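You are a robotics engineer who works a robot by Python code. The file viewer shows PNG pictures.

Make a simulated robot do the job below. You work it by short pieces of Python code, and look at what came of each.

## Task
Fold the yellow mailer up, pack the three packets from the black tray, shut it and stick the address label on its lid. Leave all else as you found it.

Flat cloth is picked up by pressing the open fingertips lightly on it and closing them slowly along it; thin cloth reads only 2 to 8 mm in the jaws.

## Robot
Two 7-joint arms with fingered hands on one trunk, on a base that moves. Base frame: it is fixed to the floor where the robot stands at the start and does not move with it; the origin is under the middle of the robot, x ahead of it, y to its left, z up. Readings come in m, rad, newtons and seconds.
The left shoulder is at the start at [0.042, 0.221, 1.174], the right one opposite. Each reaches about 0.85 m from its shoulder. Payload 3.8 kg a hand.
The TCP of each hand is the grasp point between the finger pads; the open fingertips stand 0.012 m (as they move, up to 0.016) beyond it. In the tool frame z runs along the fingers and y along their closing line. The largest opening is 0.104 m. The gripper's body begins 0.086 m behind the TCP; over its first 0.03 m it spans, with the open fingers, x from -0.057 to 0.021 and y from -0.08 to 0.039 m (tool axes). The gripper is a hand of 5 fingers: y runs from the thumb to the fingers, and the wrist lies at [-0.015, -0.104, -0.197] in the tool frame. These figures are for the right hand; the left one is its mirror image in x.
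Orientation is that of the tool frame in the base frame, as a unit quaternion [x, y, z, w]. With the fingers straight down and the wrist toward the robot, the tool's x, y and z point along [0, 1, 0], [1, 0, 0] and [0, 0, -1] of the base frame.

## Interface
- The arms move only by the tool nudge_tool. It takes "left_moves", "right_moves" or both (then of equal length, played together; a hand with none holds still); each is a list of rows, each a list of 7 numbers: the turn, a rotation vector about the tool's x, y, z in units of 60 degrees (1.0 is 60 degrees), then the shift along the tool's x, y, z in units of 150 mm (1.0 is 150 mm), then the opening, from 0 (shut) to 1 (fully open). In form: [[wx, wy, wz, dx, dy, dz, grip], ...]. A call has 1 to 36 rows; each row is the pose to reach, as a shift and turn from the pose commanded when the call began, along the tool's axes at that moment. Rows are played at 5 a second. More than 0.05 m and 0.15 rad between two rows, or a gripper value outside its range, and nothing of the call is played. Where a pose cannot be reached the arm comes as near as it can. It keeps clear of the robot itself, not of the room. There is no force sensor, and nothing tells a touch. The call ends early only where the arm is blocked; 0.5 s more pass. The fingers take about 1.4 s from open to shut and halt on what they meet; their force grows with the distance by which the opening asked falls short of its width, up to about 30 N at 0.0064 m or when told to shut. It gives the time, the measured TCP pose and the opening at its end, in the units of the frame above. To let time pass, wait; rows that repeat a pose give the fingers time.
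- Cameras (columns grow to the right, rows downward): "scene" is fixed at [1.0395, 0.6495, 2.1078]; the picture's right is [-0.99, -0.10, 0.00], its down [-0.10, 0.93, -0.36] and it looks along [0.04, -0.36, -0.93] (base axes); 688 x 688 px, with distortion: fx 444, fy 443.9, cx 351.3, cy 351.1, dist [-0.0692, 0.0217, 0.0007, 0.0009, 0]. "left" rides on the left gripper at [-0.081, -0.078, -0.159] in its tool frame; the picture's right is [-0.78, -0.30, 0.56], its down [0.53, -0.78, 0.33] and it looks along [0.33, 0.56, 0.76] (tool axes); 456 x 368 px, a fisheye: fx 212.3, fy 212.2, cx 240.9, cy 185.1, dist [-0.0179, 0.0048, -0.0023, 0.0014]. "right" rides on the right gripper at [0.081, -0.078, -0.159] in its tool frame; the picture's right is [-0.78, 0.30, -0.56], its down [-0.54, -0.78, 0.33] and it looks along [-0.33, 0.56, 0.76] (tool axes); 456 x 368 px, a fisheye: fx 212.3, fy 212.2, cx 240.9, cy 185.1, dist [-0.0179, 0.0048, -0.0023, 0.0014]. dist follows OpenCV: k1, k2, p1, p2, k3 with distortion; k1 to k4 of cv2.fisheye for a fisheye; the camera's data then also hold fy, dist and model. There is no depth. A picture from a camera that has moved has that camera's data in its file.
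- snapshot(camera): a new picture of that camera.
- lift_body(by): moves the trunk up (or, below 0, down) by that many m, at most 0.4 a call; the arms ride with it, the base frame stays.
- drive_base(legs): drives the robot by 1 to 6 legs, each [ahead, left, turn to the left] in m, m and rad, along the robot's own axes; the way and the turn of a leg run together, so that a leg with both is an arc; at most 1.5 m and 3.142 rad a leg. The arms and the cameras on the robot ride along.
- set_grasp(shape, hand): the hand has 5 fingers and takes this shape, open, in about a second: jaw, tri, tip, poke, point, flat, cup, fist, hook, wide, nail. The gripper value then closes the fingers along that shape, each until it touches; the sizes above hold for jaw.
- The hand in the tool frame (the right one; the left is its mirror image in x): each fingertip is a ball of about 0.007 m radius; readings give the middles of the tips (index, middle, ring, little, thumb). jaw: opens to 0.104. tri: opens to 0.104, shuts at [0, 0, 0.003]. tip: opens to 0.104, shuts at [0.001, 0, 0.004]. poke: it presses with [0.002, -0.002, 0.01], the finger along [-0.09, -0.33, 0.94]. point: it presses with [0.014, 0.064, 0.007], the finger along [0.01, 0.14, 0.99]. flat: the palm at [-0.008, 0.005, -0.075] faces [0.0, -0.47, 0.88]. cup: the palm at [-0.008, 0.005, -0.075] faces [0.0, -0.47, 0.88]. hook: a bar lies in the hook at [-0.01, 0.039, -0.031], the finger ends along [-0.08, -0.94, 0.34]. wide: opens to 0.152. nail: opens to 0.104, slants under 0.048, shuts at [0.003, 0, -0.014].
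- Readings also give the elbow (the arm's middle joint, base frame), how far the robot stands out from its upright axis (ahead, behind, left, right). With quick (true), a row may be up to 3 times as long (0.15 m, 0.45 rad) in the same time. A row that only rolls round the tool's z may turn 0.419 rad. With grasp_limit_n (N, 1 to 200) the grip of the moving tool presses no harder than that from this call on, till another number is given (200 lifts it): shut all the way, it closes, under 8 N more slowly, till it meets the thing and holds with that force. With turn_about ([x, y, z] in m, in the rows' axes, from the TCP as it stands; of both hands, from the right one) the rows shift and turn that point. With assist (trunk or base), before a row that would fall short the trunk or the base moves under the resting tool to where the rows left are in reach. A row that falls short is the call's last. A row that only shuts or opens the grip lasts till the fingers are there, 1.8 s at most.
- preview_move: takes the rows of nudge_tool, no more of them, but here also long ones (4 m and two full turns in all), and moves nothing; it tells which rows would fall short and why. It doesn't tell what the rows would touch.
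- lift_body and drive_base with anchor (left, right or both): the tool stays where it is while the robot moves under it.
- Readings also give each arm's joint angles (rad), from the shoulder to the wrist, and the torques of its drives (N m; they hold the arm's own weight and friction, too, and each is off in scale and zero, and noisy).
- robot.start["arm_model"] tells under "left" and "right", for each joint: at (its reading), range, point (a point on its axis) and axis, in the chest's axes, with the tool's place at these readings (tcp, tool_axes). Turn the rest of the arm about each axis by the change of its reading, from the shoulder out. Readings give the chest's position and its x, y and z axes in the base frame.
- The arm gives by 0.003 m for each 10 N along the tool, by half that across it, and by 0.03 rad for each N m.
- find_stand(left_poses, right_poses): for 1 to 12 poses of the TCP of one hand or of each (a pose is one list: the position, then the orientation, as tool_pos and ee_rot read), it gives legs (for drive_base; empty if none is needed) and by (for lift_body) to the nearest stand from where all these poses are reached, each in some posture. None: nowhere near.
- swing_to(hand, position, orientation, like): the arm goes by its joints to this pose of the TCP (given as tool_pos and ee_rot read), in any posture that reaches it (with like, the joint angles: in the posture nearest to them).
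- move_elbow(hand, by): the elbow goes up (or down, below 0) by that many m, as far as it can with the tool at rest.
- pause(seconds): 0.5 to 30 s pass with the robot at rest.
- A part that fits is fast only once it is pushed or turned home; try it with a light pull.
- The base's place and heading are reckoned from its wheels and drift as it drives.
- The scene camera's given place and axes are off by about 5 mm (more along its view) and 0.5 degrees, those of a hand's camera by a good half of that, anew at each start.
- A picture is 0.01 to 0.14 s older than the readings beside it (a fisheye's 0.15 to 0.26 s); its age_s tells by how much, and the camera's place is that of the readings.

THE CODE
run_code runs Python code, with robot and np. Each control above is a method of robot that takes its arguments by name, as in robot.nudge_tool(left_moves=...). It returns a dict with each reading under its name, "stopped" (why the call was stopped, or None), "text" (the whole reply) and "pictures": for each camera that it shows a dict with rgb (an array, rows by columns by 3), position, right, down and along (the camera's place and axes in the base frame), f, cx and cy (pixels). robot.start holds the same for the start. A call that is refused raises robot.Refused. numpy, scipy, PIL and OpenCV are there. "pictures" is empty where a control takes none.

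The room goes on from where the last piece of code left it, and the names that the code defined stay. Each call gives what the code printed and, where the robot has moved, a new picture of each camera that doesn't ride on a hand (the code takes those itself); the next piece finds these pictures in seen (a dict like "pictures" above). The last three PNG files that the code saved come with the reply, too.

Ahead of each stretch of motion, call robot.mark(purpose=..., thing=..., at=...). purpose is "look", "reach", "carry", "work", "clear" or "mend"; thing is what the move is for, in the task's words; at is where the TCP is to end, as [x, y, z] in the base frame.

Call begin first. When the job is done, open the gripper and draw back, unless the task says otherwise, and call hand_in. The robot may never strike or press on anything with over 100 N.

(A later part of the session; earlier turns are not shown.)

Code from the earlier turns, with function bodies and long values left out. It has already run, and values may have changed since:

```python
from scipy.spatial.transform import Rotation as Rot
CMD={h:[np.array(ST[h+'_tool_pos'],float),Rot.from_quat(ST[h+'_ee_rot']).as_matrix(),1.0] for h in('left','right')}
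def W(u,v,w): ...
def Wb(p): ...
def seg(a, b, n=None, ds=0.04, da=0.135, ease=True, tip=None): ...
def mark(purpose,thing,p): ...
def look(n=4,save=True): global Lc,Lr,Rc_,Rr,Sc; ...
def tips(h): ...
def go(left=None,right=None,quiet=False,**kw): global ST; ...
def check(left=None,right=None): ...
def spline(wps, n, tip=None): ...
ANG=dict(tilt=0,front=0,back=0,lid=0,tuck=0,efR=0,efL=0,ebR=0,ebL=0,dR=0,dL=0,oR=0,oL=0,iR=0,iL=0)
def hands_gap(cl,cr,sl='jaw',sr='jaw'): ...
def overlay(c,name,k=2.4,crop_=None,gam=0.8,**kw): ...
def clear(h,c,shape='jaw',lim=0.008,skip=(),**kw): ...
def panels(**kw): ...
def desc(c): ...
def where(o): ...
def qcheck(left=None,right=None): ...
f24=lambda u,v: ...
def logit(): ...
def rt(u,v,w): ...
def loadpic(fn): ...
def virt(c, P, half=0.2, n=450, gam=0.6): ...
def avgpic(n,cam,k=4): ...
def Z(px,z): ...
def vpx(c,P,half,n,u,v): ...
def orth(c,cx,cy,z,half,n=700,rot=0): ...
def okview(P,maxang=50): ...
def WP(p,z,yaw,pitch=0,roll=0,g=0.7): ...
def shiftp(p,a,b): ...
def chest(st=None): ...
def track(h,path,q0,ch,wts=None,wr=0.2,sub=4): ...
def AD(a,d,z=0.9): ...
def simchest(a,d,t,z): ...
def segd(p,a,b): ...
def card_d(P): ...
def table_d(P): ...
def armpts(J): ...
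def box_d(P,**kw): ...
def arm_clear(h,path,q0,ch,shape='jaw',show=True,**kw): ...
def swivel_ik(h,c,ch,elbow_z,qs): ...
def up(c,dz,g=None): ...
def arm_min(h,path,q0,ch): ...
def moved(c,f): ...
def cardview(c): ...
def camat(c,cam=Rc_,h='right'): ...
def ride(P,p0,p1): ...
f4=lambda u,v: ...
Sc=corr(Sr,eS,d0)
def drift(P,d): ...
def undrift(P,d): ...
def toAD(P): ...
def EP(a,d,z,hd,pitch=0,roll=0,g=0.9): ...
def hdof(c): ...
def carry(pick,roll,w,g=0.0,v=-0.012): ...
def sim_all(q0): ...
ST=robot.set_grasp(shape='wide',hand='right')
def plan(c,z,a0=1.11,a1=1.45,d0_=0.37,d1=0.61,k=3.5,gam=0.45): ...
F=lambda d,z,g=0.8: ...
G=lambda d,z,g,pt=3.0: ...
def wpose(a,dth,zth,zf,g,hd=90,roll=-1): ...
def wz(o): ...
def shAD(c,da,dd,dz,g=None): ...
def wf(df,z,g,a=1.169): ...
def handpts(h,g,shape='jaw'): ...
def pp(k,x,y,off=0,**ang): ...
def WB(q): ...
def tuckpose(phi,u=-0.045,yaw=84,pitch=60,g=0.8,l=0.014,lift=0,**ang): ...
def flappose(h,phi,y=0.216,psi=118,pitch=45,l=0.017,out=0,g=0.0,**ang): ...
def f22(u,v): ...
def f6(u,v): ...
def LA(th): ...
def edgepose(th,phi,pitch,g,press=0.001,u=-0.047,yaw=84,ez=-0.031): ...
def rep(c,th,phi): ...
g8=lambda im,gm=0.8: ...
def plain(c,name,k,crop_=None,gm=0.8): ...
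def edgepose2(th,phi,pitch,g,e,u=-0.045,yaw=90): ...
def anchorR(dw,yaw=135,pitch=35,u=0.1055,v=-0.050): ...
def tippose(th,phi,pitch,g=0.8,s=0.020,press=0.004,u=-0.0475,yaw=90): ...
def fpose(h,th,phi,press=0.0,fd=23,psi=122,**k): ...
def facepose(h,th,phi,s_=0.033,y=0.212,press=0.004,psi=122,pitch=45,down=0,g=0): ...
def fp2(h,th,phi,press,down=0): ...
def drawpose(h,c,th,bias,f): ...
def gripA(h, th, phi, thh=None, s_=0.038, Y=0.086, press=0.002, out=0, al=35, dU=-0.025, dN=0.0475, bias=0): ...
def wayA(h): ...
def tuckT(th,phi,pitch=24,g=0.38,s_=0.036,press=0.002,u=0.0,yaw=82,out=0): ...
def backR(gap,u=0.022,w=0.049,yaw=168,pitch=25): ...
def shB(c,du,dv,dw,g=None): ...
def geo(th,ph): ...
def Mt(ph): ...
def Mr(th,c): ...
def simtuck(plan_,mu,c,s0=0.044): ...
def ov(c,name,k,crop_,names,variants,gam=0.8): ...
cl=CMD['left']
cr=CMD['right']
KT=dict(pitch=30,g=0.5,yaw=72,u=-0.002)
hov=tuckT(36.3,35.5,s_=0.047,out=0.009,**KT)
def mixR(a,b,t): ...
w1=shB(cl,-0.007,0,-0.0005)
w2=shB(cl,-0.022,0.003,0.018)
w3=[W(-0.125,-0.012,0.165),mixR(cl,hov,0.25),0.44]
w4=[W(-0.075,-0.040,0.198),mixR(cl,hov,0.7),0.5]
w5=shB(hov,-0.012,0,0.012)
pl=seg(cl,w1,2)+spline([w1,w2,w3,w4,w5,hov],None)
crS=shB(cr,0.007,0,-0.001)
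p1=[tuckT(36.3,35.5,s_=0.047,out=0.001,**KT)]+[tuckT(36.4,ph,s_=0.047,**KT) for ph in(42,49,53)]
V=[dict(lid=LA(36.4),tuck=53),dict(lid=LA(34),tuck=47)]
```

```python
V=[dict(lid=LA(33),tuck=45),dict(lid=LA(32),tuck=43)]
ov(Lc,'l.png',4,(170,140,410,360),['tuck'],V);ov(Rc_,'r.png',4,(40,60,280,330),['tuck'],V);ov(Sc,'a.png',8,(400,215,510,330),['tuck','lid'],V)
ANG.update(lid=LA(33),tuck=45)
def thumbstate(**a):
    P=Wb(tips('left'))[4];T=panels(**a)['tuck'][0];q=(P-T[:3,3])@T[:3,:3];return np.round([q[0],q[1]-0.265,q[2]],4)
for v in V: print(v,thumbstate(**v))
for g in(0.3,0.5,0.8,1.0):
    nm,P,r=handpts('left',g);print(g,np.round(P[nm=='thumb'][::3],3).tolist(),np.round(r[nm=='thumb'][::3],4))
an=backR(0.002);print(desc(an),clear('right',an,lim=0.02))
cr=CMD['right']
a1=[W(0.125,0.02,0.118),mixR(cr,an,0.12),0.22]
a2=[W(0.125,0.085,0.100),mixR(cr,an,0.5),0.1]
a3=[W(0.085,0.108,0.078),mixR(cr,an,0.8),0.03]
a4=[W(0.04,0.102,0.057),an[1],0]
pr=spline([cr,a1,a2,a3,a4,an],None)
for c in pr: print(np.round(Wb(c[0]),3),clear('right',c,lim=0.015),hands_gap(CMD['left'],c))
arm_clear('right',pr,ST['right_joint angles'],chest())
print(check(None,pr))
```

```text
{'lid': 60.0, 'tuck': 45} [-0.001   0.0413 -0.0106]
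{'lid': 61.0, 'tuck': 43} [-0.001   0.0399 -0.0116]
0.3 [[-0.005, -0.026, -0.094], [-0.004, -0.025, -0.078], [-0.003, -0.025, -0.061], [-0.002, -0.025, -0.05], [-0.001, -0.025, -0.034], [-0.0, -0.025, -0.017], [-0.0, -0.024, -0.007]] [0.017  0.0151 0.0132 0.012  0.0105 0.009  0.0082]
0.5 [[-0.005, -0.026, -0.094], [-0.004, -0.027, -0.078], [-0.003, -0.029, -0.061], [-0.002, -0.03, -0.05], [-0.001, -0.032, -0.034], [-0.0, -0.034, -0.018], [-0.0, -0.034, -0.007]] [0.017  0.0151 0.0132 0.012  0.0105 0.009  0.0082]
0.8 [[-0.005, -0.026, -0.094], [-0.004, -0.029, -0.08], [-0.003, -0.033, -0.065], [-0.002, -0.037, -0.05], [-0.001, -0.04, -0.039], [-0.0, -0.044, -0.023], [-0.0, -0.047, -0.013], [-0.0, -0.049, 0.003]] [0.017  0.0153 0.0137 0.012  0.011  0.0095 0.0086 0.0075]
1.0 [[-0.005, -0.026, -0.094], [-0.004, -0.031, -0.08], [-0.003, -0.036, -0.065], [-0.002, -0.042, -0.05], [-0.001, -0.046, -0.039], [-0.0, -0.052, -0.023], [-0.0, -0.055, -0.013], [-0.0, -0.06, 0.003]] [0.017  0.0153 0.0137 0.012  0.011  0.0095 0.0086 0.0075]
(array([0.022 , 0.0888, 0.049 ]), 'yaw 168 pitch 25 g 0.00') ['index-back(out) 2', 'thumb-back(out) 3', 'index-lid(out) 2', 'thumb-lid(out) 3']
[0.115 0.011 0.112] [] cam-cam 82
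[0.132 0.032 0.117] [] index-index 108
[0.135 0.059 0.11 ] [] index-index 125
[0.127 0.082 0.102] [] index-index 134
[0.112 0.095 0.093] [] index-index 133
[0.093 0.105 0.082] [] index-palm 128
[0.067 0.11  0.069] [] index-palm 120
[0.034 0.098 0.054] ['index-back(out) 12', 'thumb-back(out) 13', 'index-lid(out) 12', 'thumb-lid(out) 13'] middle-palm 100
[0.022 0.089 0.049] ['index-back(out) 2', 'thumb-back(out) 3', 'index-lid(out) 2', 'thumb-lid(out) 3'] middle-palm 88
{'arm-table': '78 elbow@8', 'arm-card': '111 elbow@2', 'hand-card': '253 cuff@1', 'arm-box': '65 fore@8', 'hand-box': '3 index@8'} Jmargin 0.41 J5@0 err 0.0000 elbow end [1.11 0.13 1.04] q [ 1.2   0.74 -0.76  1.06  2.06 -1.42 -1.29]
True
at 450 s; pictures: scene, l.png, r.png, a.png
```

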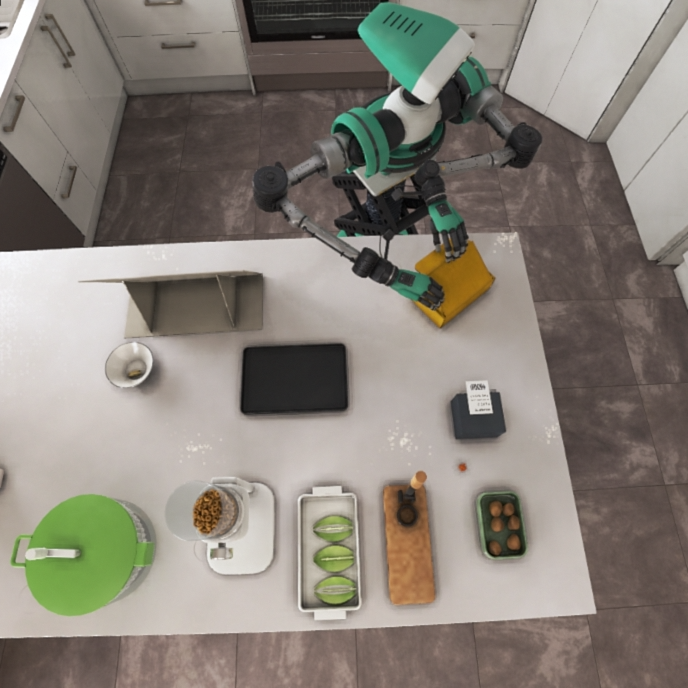

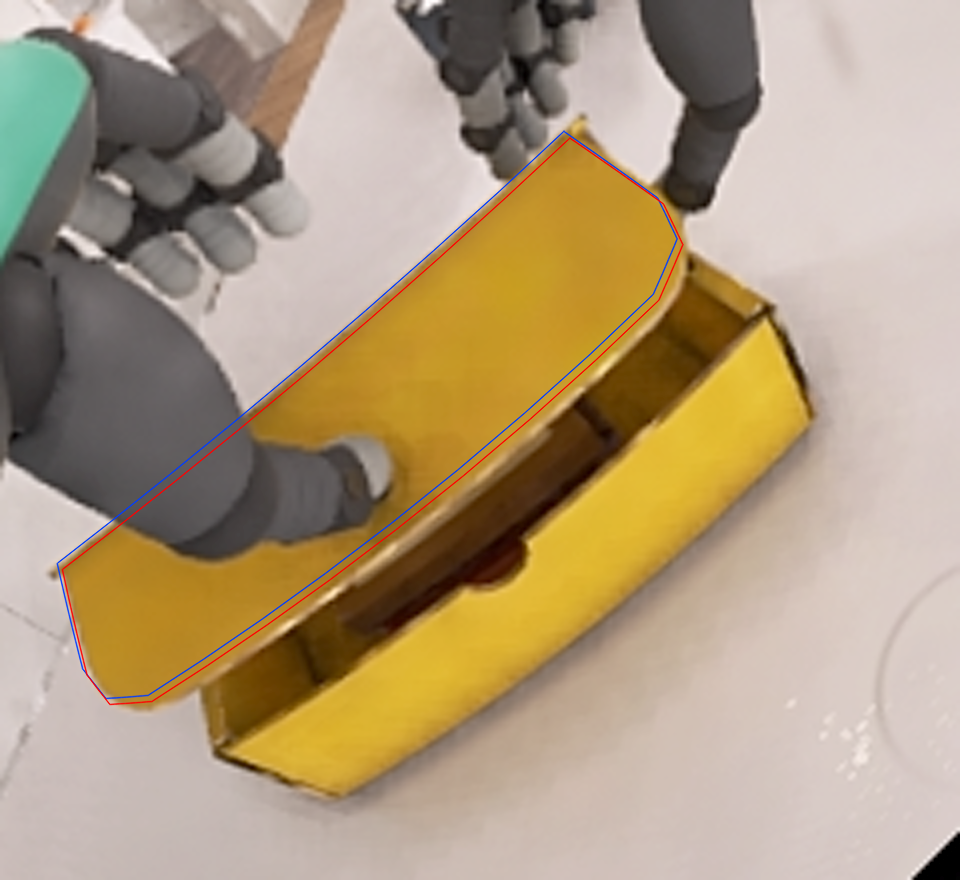

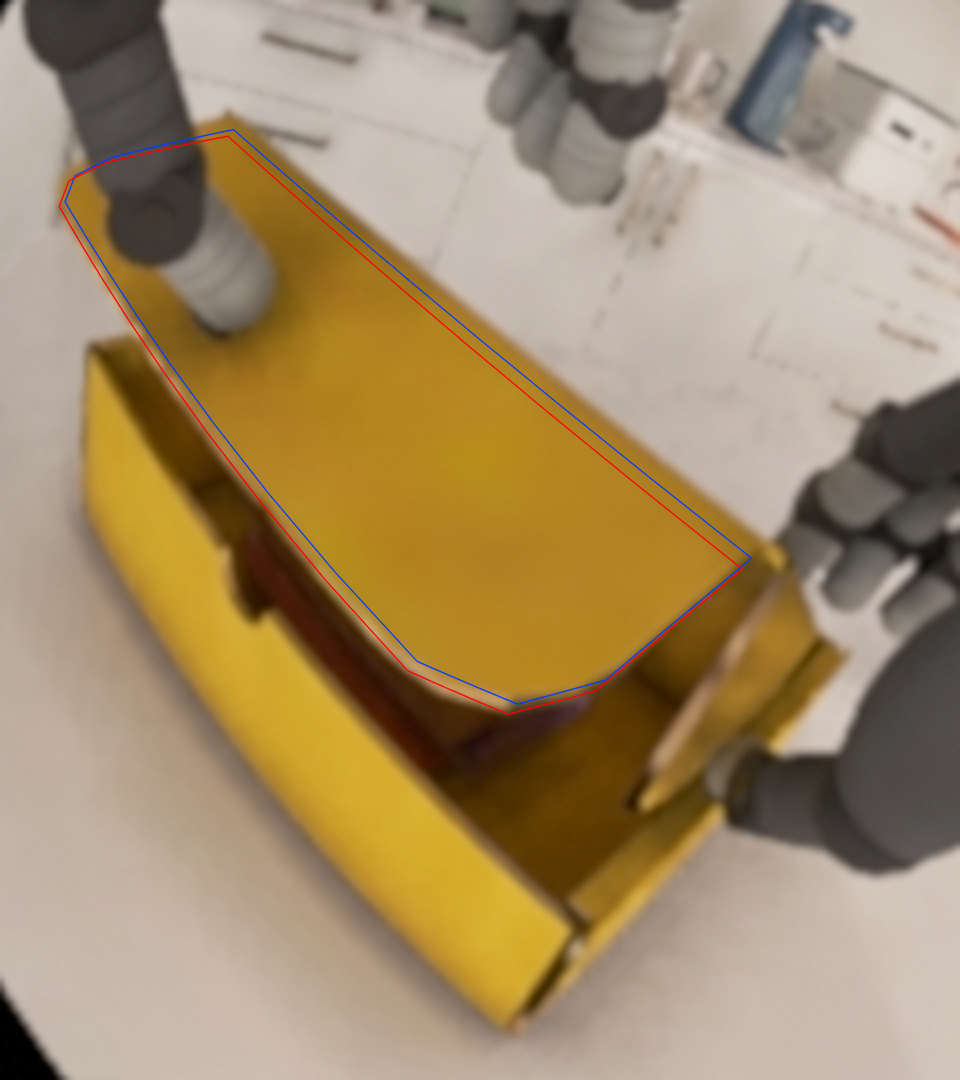

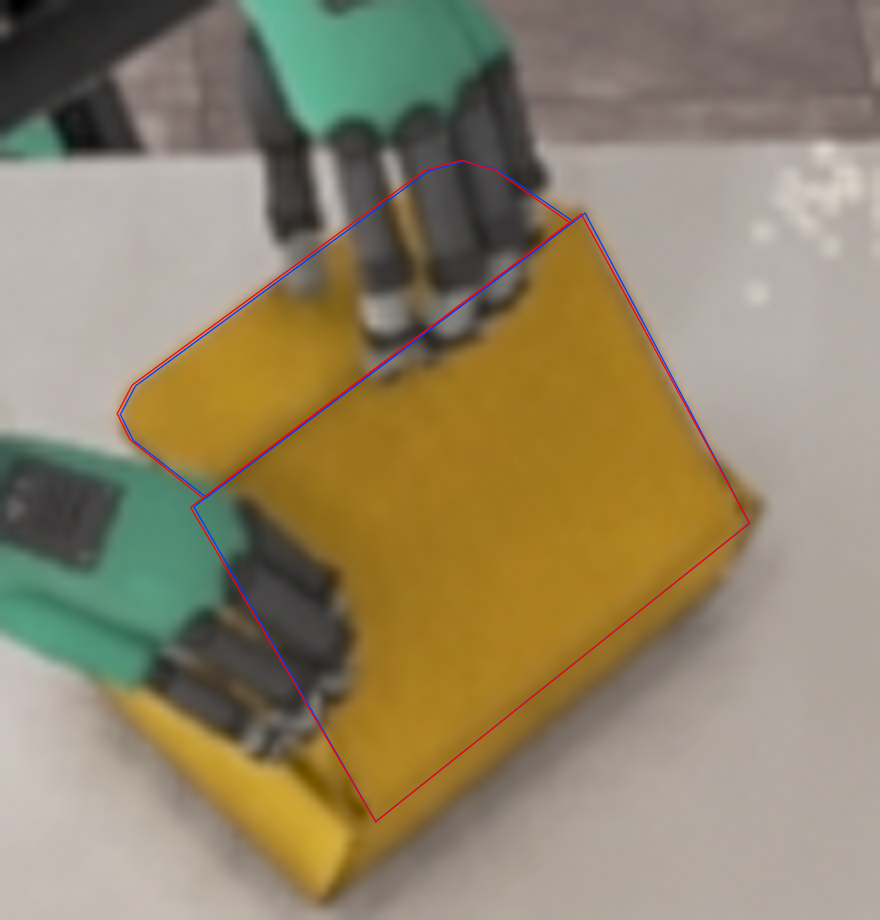

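```python
ANG.update(lid=LA(32.7),tuck=45)
an=backR(0.002)
pr=spline([cr,a1,a2,a3,a4,an],None)
mark('reach','back wall of the mailer, to brace it',an[0])
go(None,pr)
look(4,False)
V=[dict(lid=LA(32.7),tuck=45)]
ov(Lc,'l.png',4,(170,140,410,360),['tuck','front'],V);overlay(Rc_,'r.png',2.2,None);overlay(Sc,'a.png',6,(380,200,560,340))
print(Wb(tips('left')),Wb(tips('right')))
```

```text
t 453.1
left box [ 0.0073 -0.0564  0.1589] err [0.0006 0.0003 0.0023] rot [-0.0048 -0.0037 -0.001 ] w 0.0518 q [1.726, -0.04, -1.468, 1.819, 0.431, -1.63, 1.494] tq [11.63, 1.22, 7.05, -0.29, -0.87, 0.0, 0.0]
right box [0.0234 0.0893 0.0498] err [0.0014 0.0005 0.0008] rot [-0.001   0.0006  0.0003] w 0.0 q [1.196, 0.733, -0.744, 1.049, 2.046, -1.426, -1.293] tq [17.22, 2.53, 6.14, 3.32, 1.0, 0.22, -0.06]
[[ 0.0232 -0.0294  0.1715]
 [ 0.0055 -0.0235  0.1718]
 [-0.0103 -0.0201  0.1752]
 [-0.026  -0.0201  0.187 ]
 [-0.0012 -0.0837  0.1397]] [[0.0157 0.0848 0.0479]
 [0.0228 0.1009 0.0479]
 [0.0258 0.1172 0.0503]
 [0.0322 0.1319 0.0633]
 [0.0262 0.0888 0.0465]]
at 453 s; pictures: scene, l.png, r.png, a.png
```

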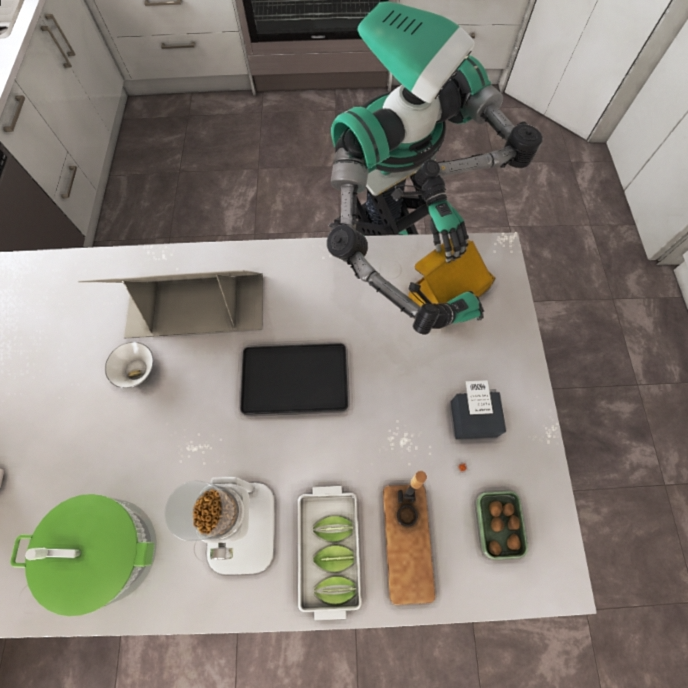

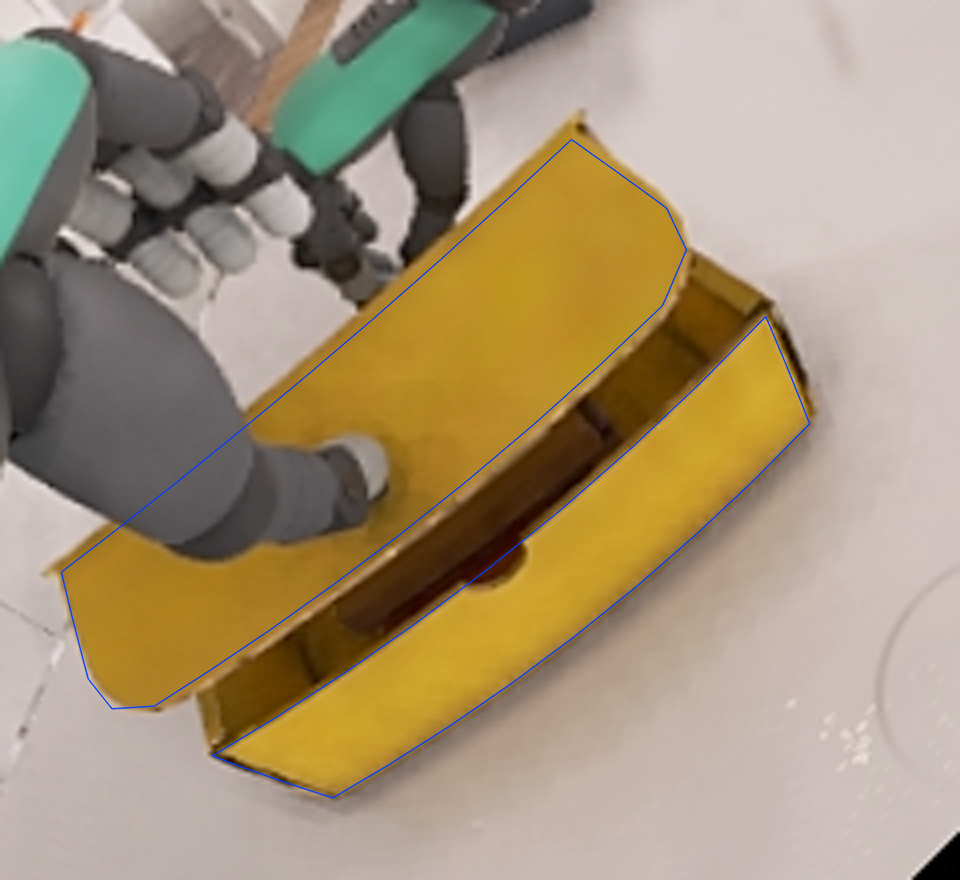

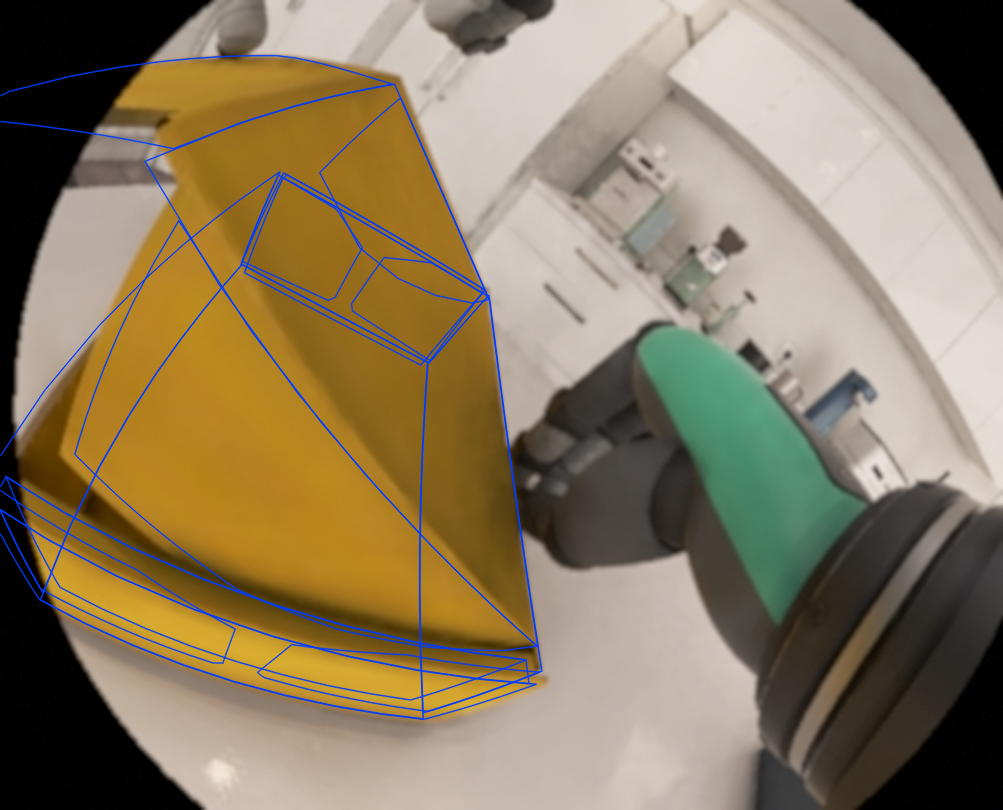

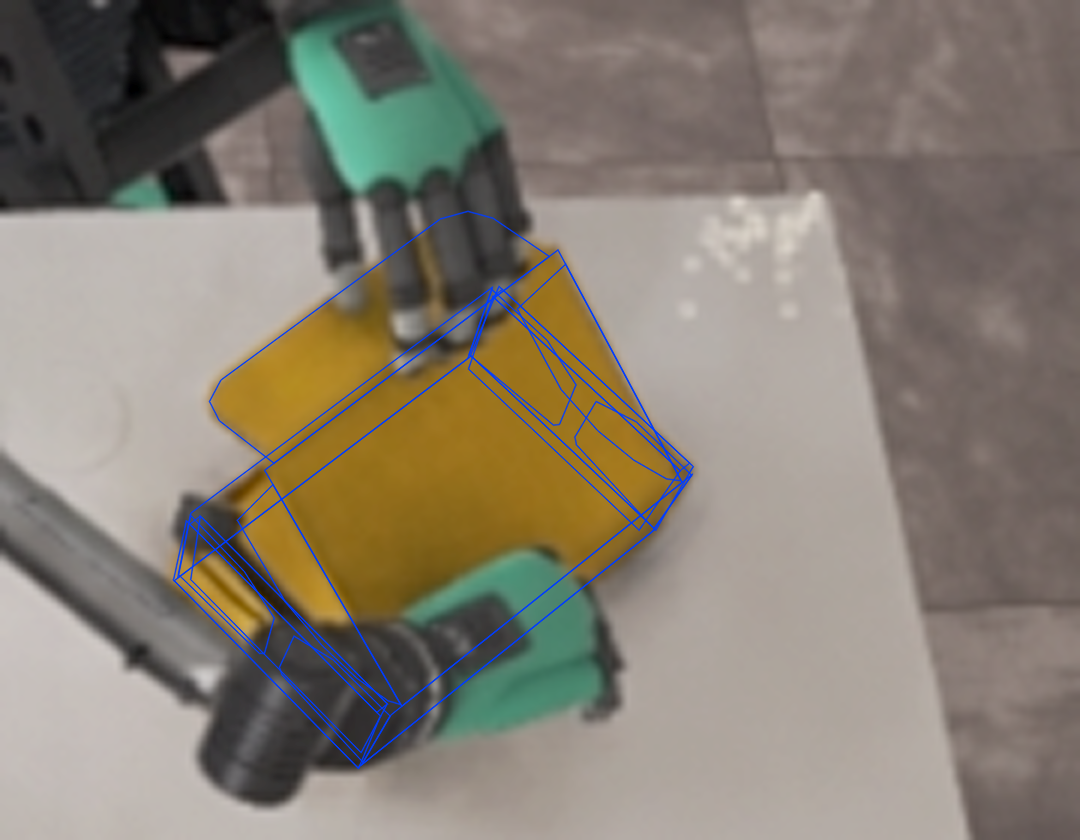

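```python
print(clear('right',CMD['right'],lim=0.05))
an2=backR(0.001,u=0.012);print(desc(an2),clear('right',an2,lim=0.05))
def tk(th,ph,s_,press=0.0,**k):
    kk=dict(KT);kk.update(k);return tuckT(th,ph,s_=s_,press=press,**kk)
print(desc(CMD['left']),desc(tk(32.7,45,0.0405)))
p2=[tk(32.5,52,0.0405),tk(32.2,58,0.0405),tk(32,63,0.0405)]
for c in p2: print(desc(c))
print(clear('left',p2[-1],lim=0.02,lid=LA(32),tuck=63),hands_gap(p2[-1],an2))
```

```text
['index-base(in) 41', 'middle-base(in) 48', 'thumb-base(in) 41', 'index-back(out) 2', 'middle-back(out) 22', 'ring-back(out) 38', 'thumb-back(out) 3', 'cam-lid(out) 32', 'cuff-lid(out) 46', 'index-lid(out) 2', 'middle-lid(out) 22', 'palm-lid(out) 41', 'ring-lid(out) 38', 'thumb-lid(out) 3', 'cam-tuck(out) 37', 'thumb-ebR(in) 41', 'cam-dR(out) 32', 'cuff-dR(out) 46', 'palm-dR(in) 41', 'thumb-dR(in) 32', 'thumb-oR(in) 43', 'thumb-sR(out) 39', 'thumb-iR(out) 39', 'thumb-table 38']
(array([0.012 , 0.0878, 0.049 ]), 'yaw 168 pitch 25 g 0.00') ['index-base(in) 40', 'middle-base(in) 47', 'thumb-base(in) 40', 'cuff-back(out) 49', 'index-back(out) 1', 'little-back(out) 49', 'middle-back(out) 21', 'ring-back(out) 37', 'thumb-back(out) 2', 'cam-lid(out) 24', 'cuff-lid(out) 42', 'index-lid(out) 1', 'little-lid(out) 49', 'middle-lid(out) 21', 'palm-lid(out) 41', 'ring-lid(out) 37', 'thumb-lid(out) 2', 'cam-tuck(out) 29', 'cuff-ebR(out) 50', 'thumb-ebR(in) 48', 'cam-dR(out) 24', 'cuff-dR(out) 42', 'palm-dR(in) 41', 'thumb-dR(in) 37', 'cuff-oR(out) 49', 'cuff-sR(out) 49', 'thumb-sR(out) 45', 'cuff-iR(in) 50', 'thumb-iR(out) 45', 'thumb-table 38']
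(array([ 0.0068, -0.0567,  0.1566]), 'yaw 72 pitch 30 g 0.50') (array([ 0.0068, -0.056 ,  0.1564]), 'yaw 72 pitch 30 g 0.50')
(array([ 0.0068, -0.056 ,  0.1508]), 'yaw 72 pitch 30 g 0.50')
(array([ 0.0068, -0.0556,  0.1457]), 'yaw 72 pitch 30 g 0.50')
(array([ 0.0068, -0.0549,  0.1417]), 'yaw 72 pitch 30 g 0.50')
['index-lid(out) 17', 'middle-lid(out) 19', 'index-tuck(out) 17', 'middle-tuck(out) 20', 'thumb-tuck(out) 1'] middle-palm 80
at 453 s; pictures: none, as the robot has not moved
```

```python
mark('work','tuck flap of the mailer',p2[-1][0])
go(p2,seg(CMD['right'],an2,2))
look(4,False)
V=[dict(lid=LA(32),tuck=63),dict(lid=LA(29),tuck=53)]
ov(Lc,'l.png',4,(170,140,410,360),['tuck','front'],V);ov(Rc_,'r.png',3,(0,0,280,368),['tuck','lid','dR'],V);ov(Sc,'a.png',8,(400,215,510,330),['tuck','lid','back'],V)
for v in V: print(thumbstate(**v))
print(Wb(tips('left')),Wb(tips('right')))
```

```text
t 454.2
left box [ 0.0063 -0.0562  0.1426] err [-0.0005 -0.0013  0.0009] rot [-0.0056 -0.0049 -0.0034] w 0.053 q [1.759, -0.031, -1.534, 1.82, 0.452, -1.597, 1.56] tq [11.36, 1.97, 7.36, -0.66, -1.01, -0.29, -0.12]
right box [0.0133 0.0887 0.0485] err [ 0.0013  0.0009 -0.0005] rot [-0.001   0.0006  0.0003] w 0.0 q [1.187, 0.728, -0.745, 1.073, 2.04, -1.407, -1.278] tq [17.31, 2.65, 6.39, 3.3, 1.03, 0.28, -0.08]
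[-0.0012  0.0421 -0.0107]
[-0.0012  0.0374 -0.0095]
[[ 0.0222 -0.0292  0.1552]
 [ 0.0045 -0.0233  0.1555]
 [-0.0112 -0.0198  0.1588]
 [-0.027  -0.0198  0.1706]
 [-0.0012 -0.0843  0.1229]] [[0.0056 0.0842 0.0466]
 [0.0127 0.1003 0.0466]
 [0.0156 0.1167 0.049 ]
 [0.022  0.1314 0.062 ]
 [0.016  0.0883 0.0452]]
at 454 s; pictures: scene, l.png, r.png, a.png
```

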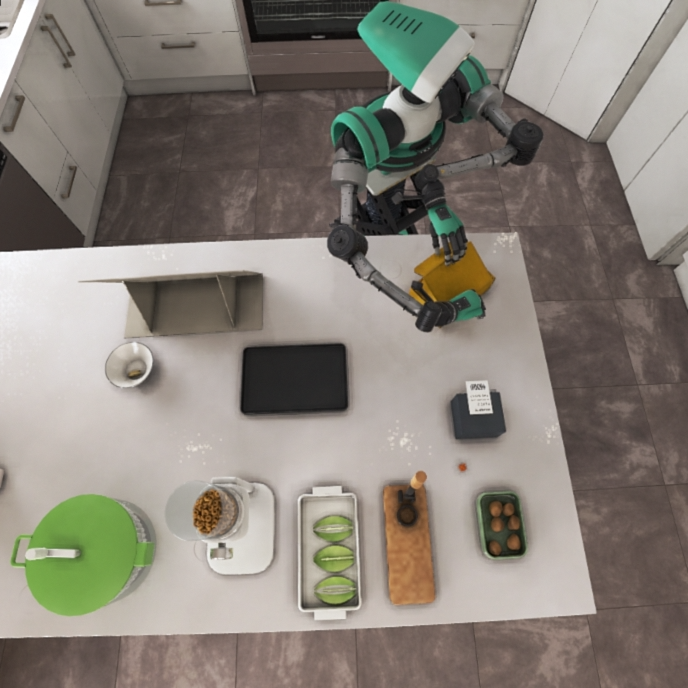

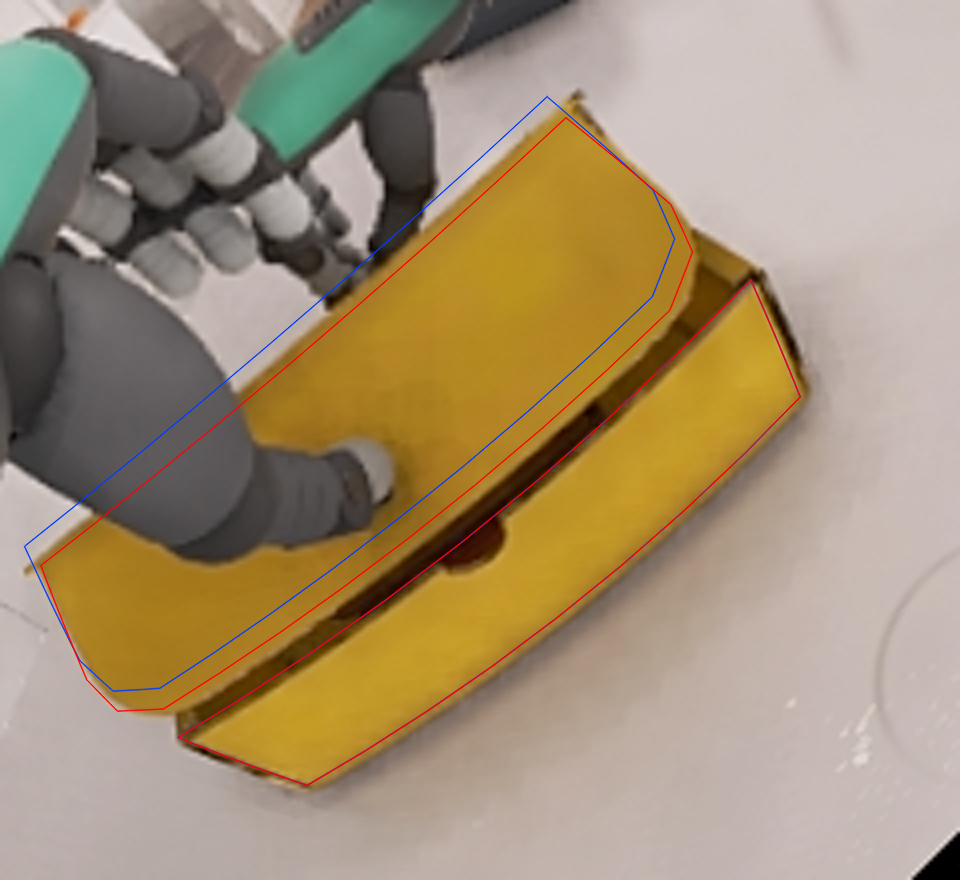

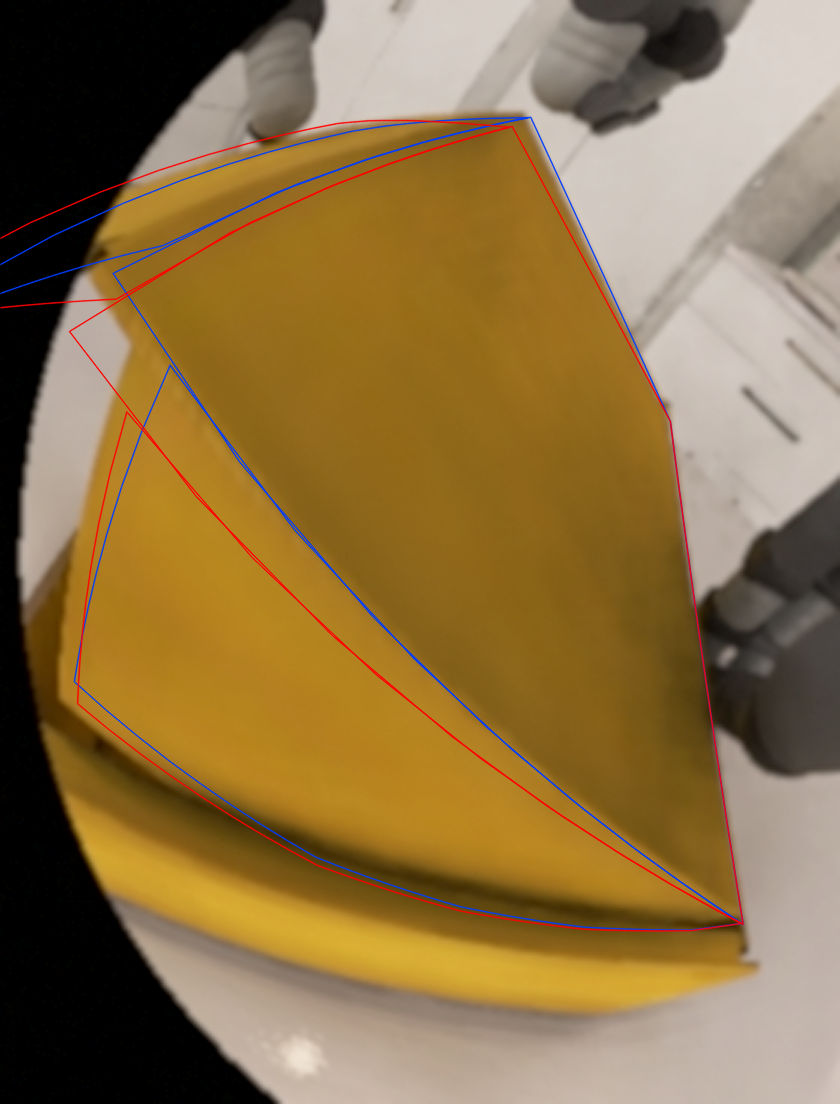

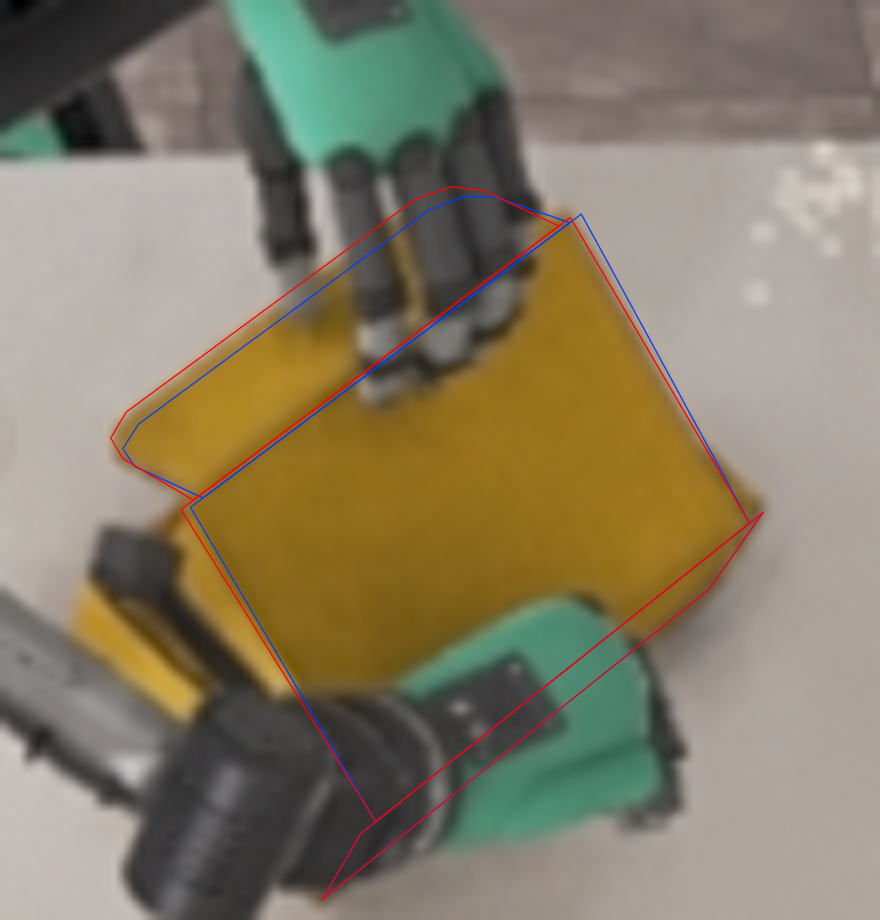

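```python
ANG.update(lid=LA(28.8),tuck=54)
print(thumbstate(),desc(CMD['left']),desc(tk(28.8,54,0.0365)))
p3=[tk(29,61,0.036,0.0005),tk(29.2,68,0.0355,0.001),tk(29.3,74,0.035,0.001)]
for c in p3: print(desc(c))
print(clear('left',p3[-1],lim=0.02,lid=LA(29.3),tuck=74))
mark('work','tuck flap of the mailer',p3[-1][0])
go(p3)
look(4,False)
V=[dict(lid=LA(29),tuck=73),dict(lid=LA(26),tuck=63)]
ov(Lc,'l.png',4,(170,140,410,360),['tuck','front'],V);ov(Rc_,'r.png',3,(0,0,280,368),['tuck','lid','dR'],V);ov(Sc,'a.png',8,(400,215,510,330),['tuck','lid','back'],V)
for v in V: print(thumbstate(**v))
print(Wb(tips('left')),Wb(tips('right')))
```

```text
[-0.0012  0.0368 -0.0106] (array([ 0.0068, -0.0549,  0.1417]), 'yaw 72 pitch 30 g 0.50') (array([ 0.0068, -0.0561,  0.141 ]), 'yaw 72 pitch 30 g 0.50')
(array([ 0.0068, -0.0541,  0.1369]), 'yaw 72 pitch 30 g 0.50')
(array([ 0.0068, -0.0516,  0.1332]), 'yaw 72 pitch 30 g 0.50')
(array([ 0.0068, -0.0493,  0.1304]), 'yaw 72 pitch 30 g 0.50')
['index-lid(out) 16', 'middle-lid(out) 18', 'index-tuck(in) 19', 'thumb-tuck(out) -0']
t 455.3
left box [ 0.0077 -0.0504  0.1313] err [ 0.0009 -0.0011  0.0009] rot [-0.0065 -0.0027 -0.0009] w 0.0525 q [1.74, -0.03, -1.553, 1.812, 0.431, -1.58, 1.567] tq [11.29, 1.3, 6.87, -1.82, -1.24, -0.28, 0.0]
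right box [0.0133 0.0888 0.0489] err [ 0.0013  0.001  -0.0001] rot [-0.001   0.0006  0.0003] w 0.0 q [1.189, 0.728, -0.745, 1.072, 2.04, -1.408, -1.278] tq [17.35, 2.6, 5.93, 3.4, 1.06, 0.15, 0.02]
[-0.0015  0.0352 -0.0088]
[-0.0015  0.0297 -0.0074]
[[ 0.0236 -0.0234  0.1438]
 [ 0.0058 -0.0175  0.1442]
 [-0.0099 -0.0141  0.1475]
 [-0.0256 -0.0142  0.1594]
 [-0.0015 -0.0779  0.1111]] [[0.0056 0.0843 0.047 ]
 [0.0127 0.1004 0.047 ]
 [0.0157 0.1167 0.0494]
 [0.0221 0.1314 0.0624]
 [0.0151 0.0886 0.0459]]
at 455 s; pictures: scene, l.png, r.png, a.png
```

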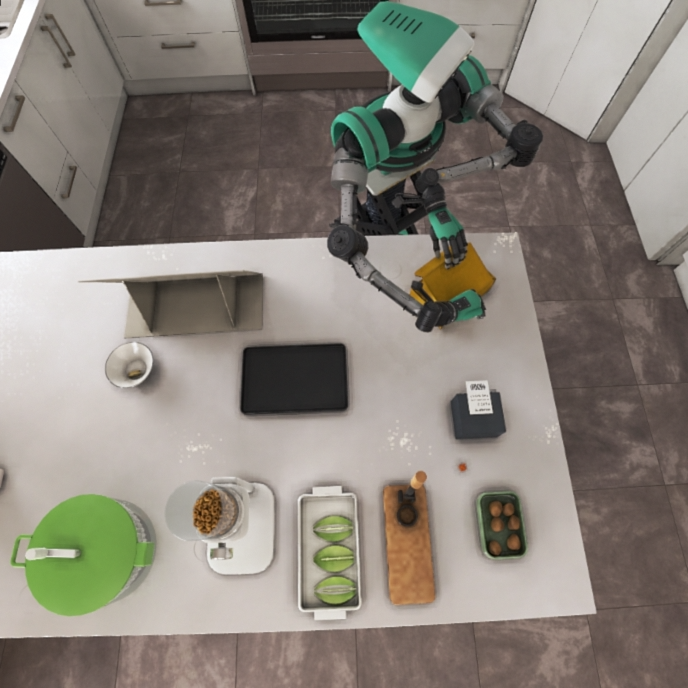

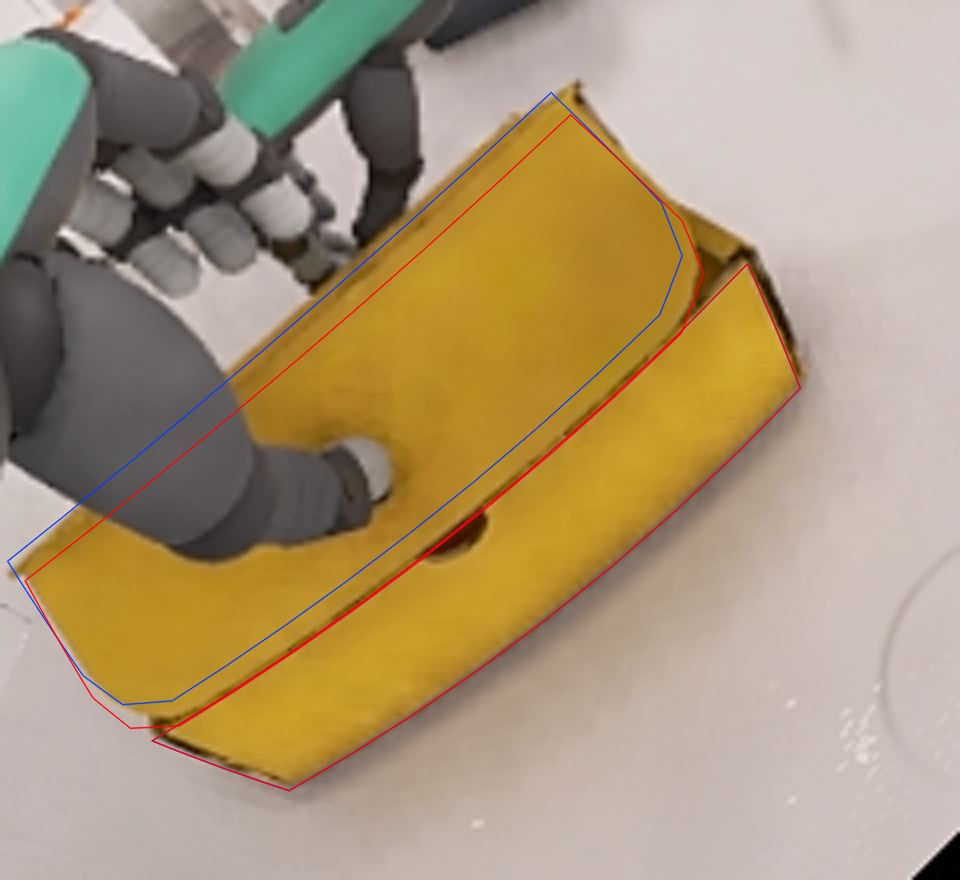

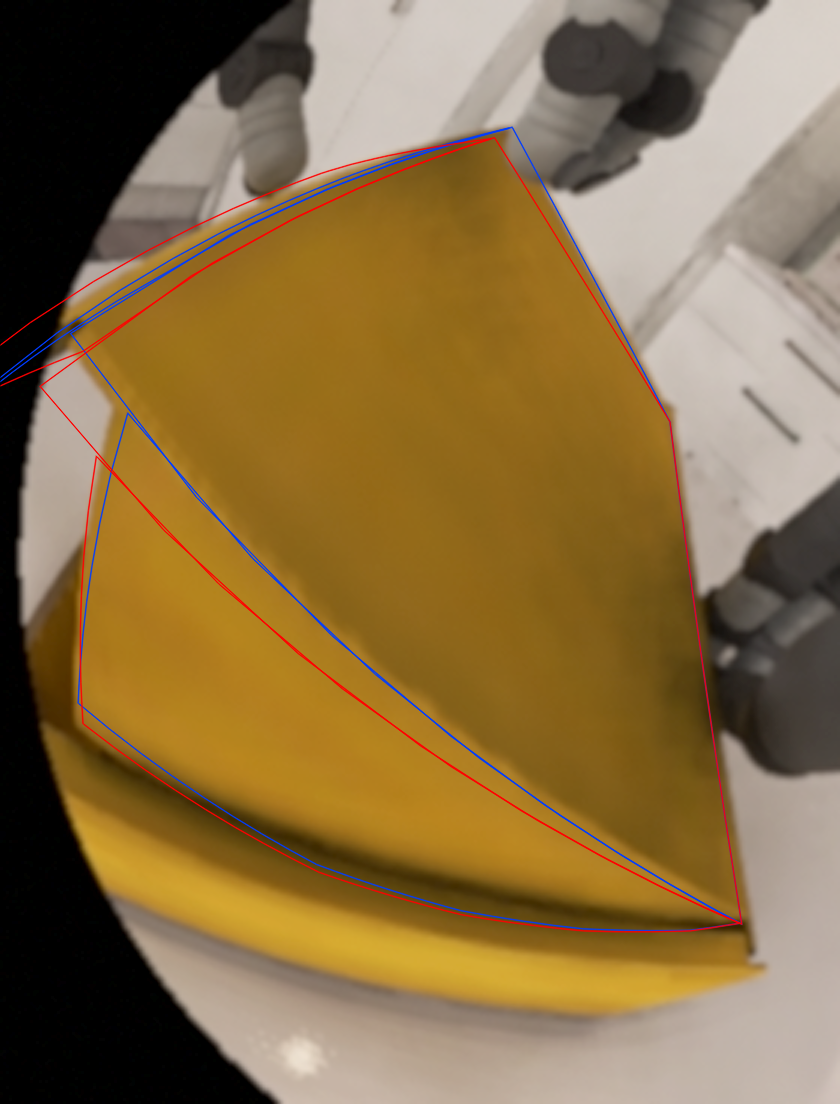

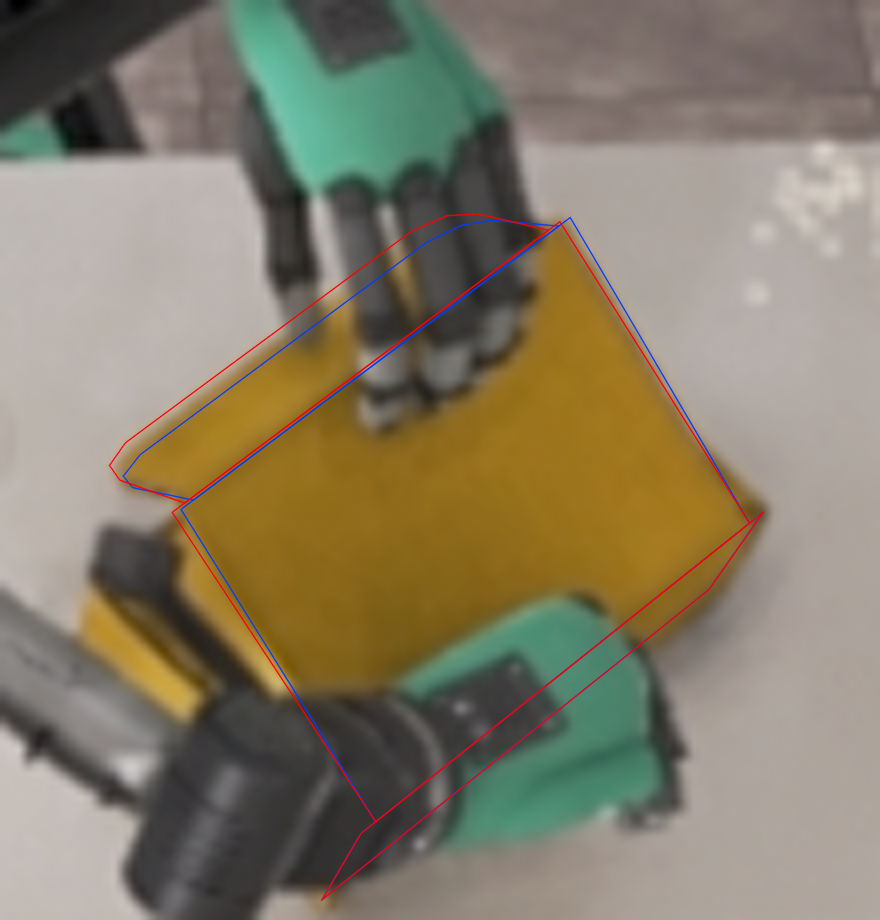

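```python
BO=W(0,0.0025,0)
V=[dict(lid=LA(26.3),tuck=67),dict(lid=LA(27.3),tuck=70)]
ov(Lc,'l.png',4,(170,140,410,360),['tuck','front'],V);ov(Rc_,'r.png',3,(0,0,280,368),['tuck','lid','dR'],V);ov(Sc,'a.png',8,(400,215,510,330),['tuck','lid','back'],V)
for v in V: print(thumbstate(**v),pp('tuck',0,0.322,0,**v),pp('tuck',0,0.265,0,**v))
print(pp('front',0,-0.133,0),pp('front',0,-0.133,-0.003),pp('back',0,0.131,0))
```

```text
[-0.0015  0.0317 -0.0107] [ 0.     -0.0926  0.0865] [ 0.     -0.0494  0.1237]
[-0.0015  0.0335 -0.011 ] [ 0.     -0.0902  0.0871] [ 0.     -0.0483  0.1258]
[ 0.     -0.0717  0.0647] [ 0.     -0.0747  0.0647] [0.     0.0721 0.0637]
at 455 s; pictures: l.png, r.png, a.png
```

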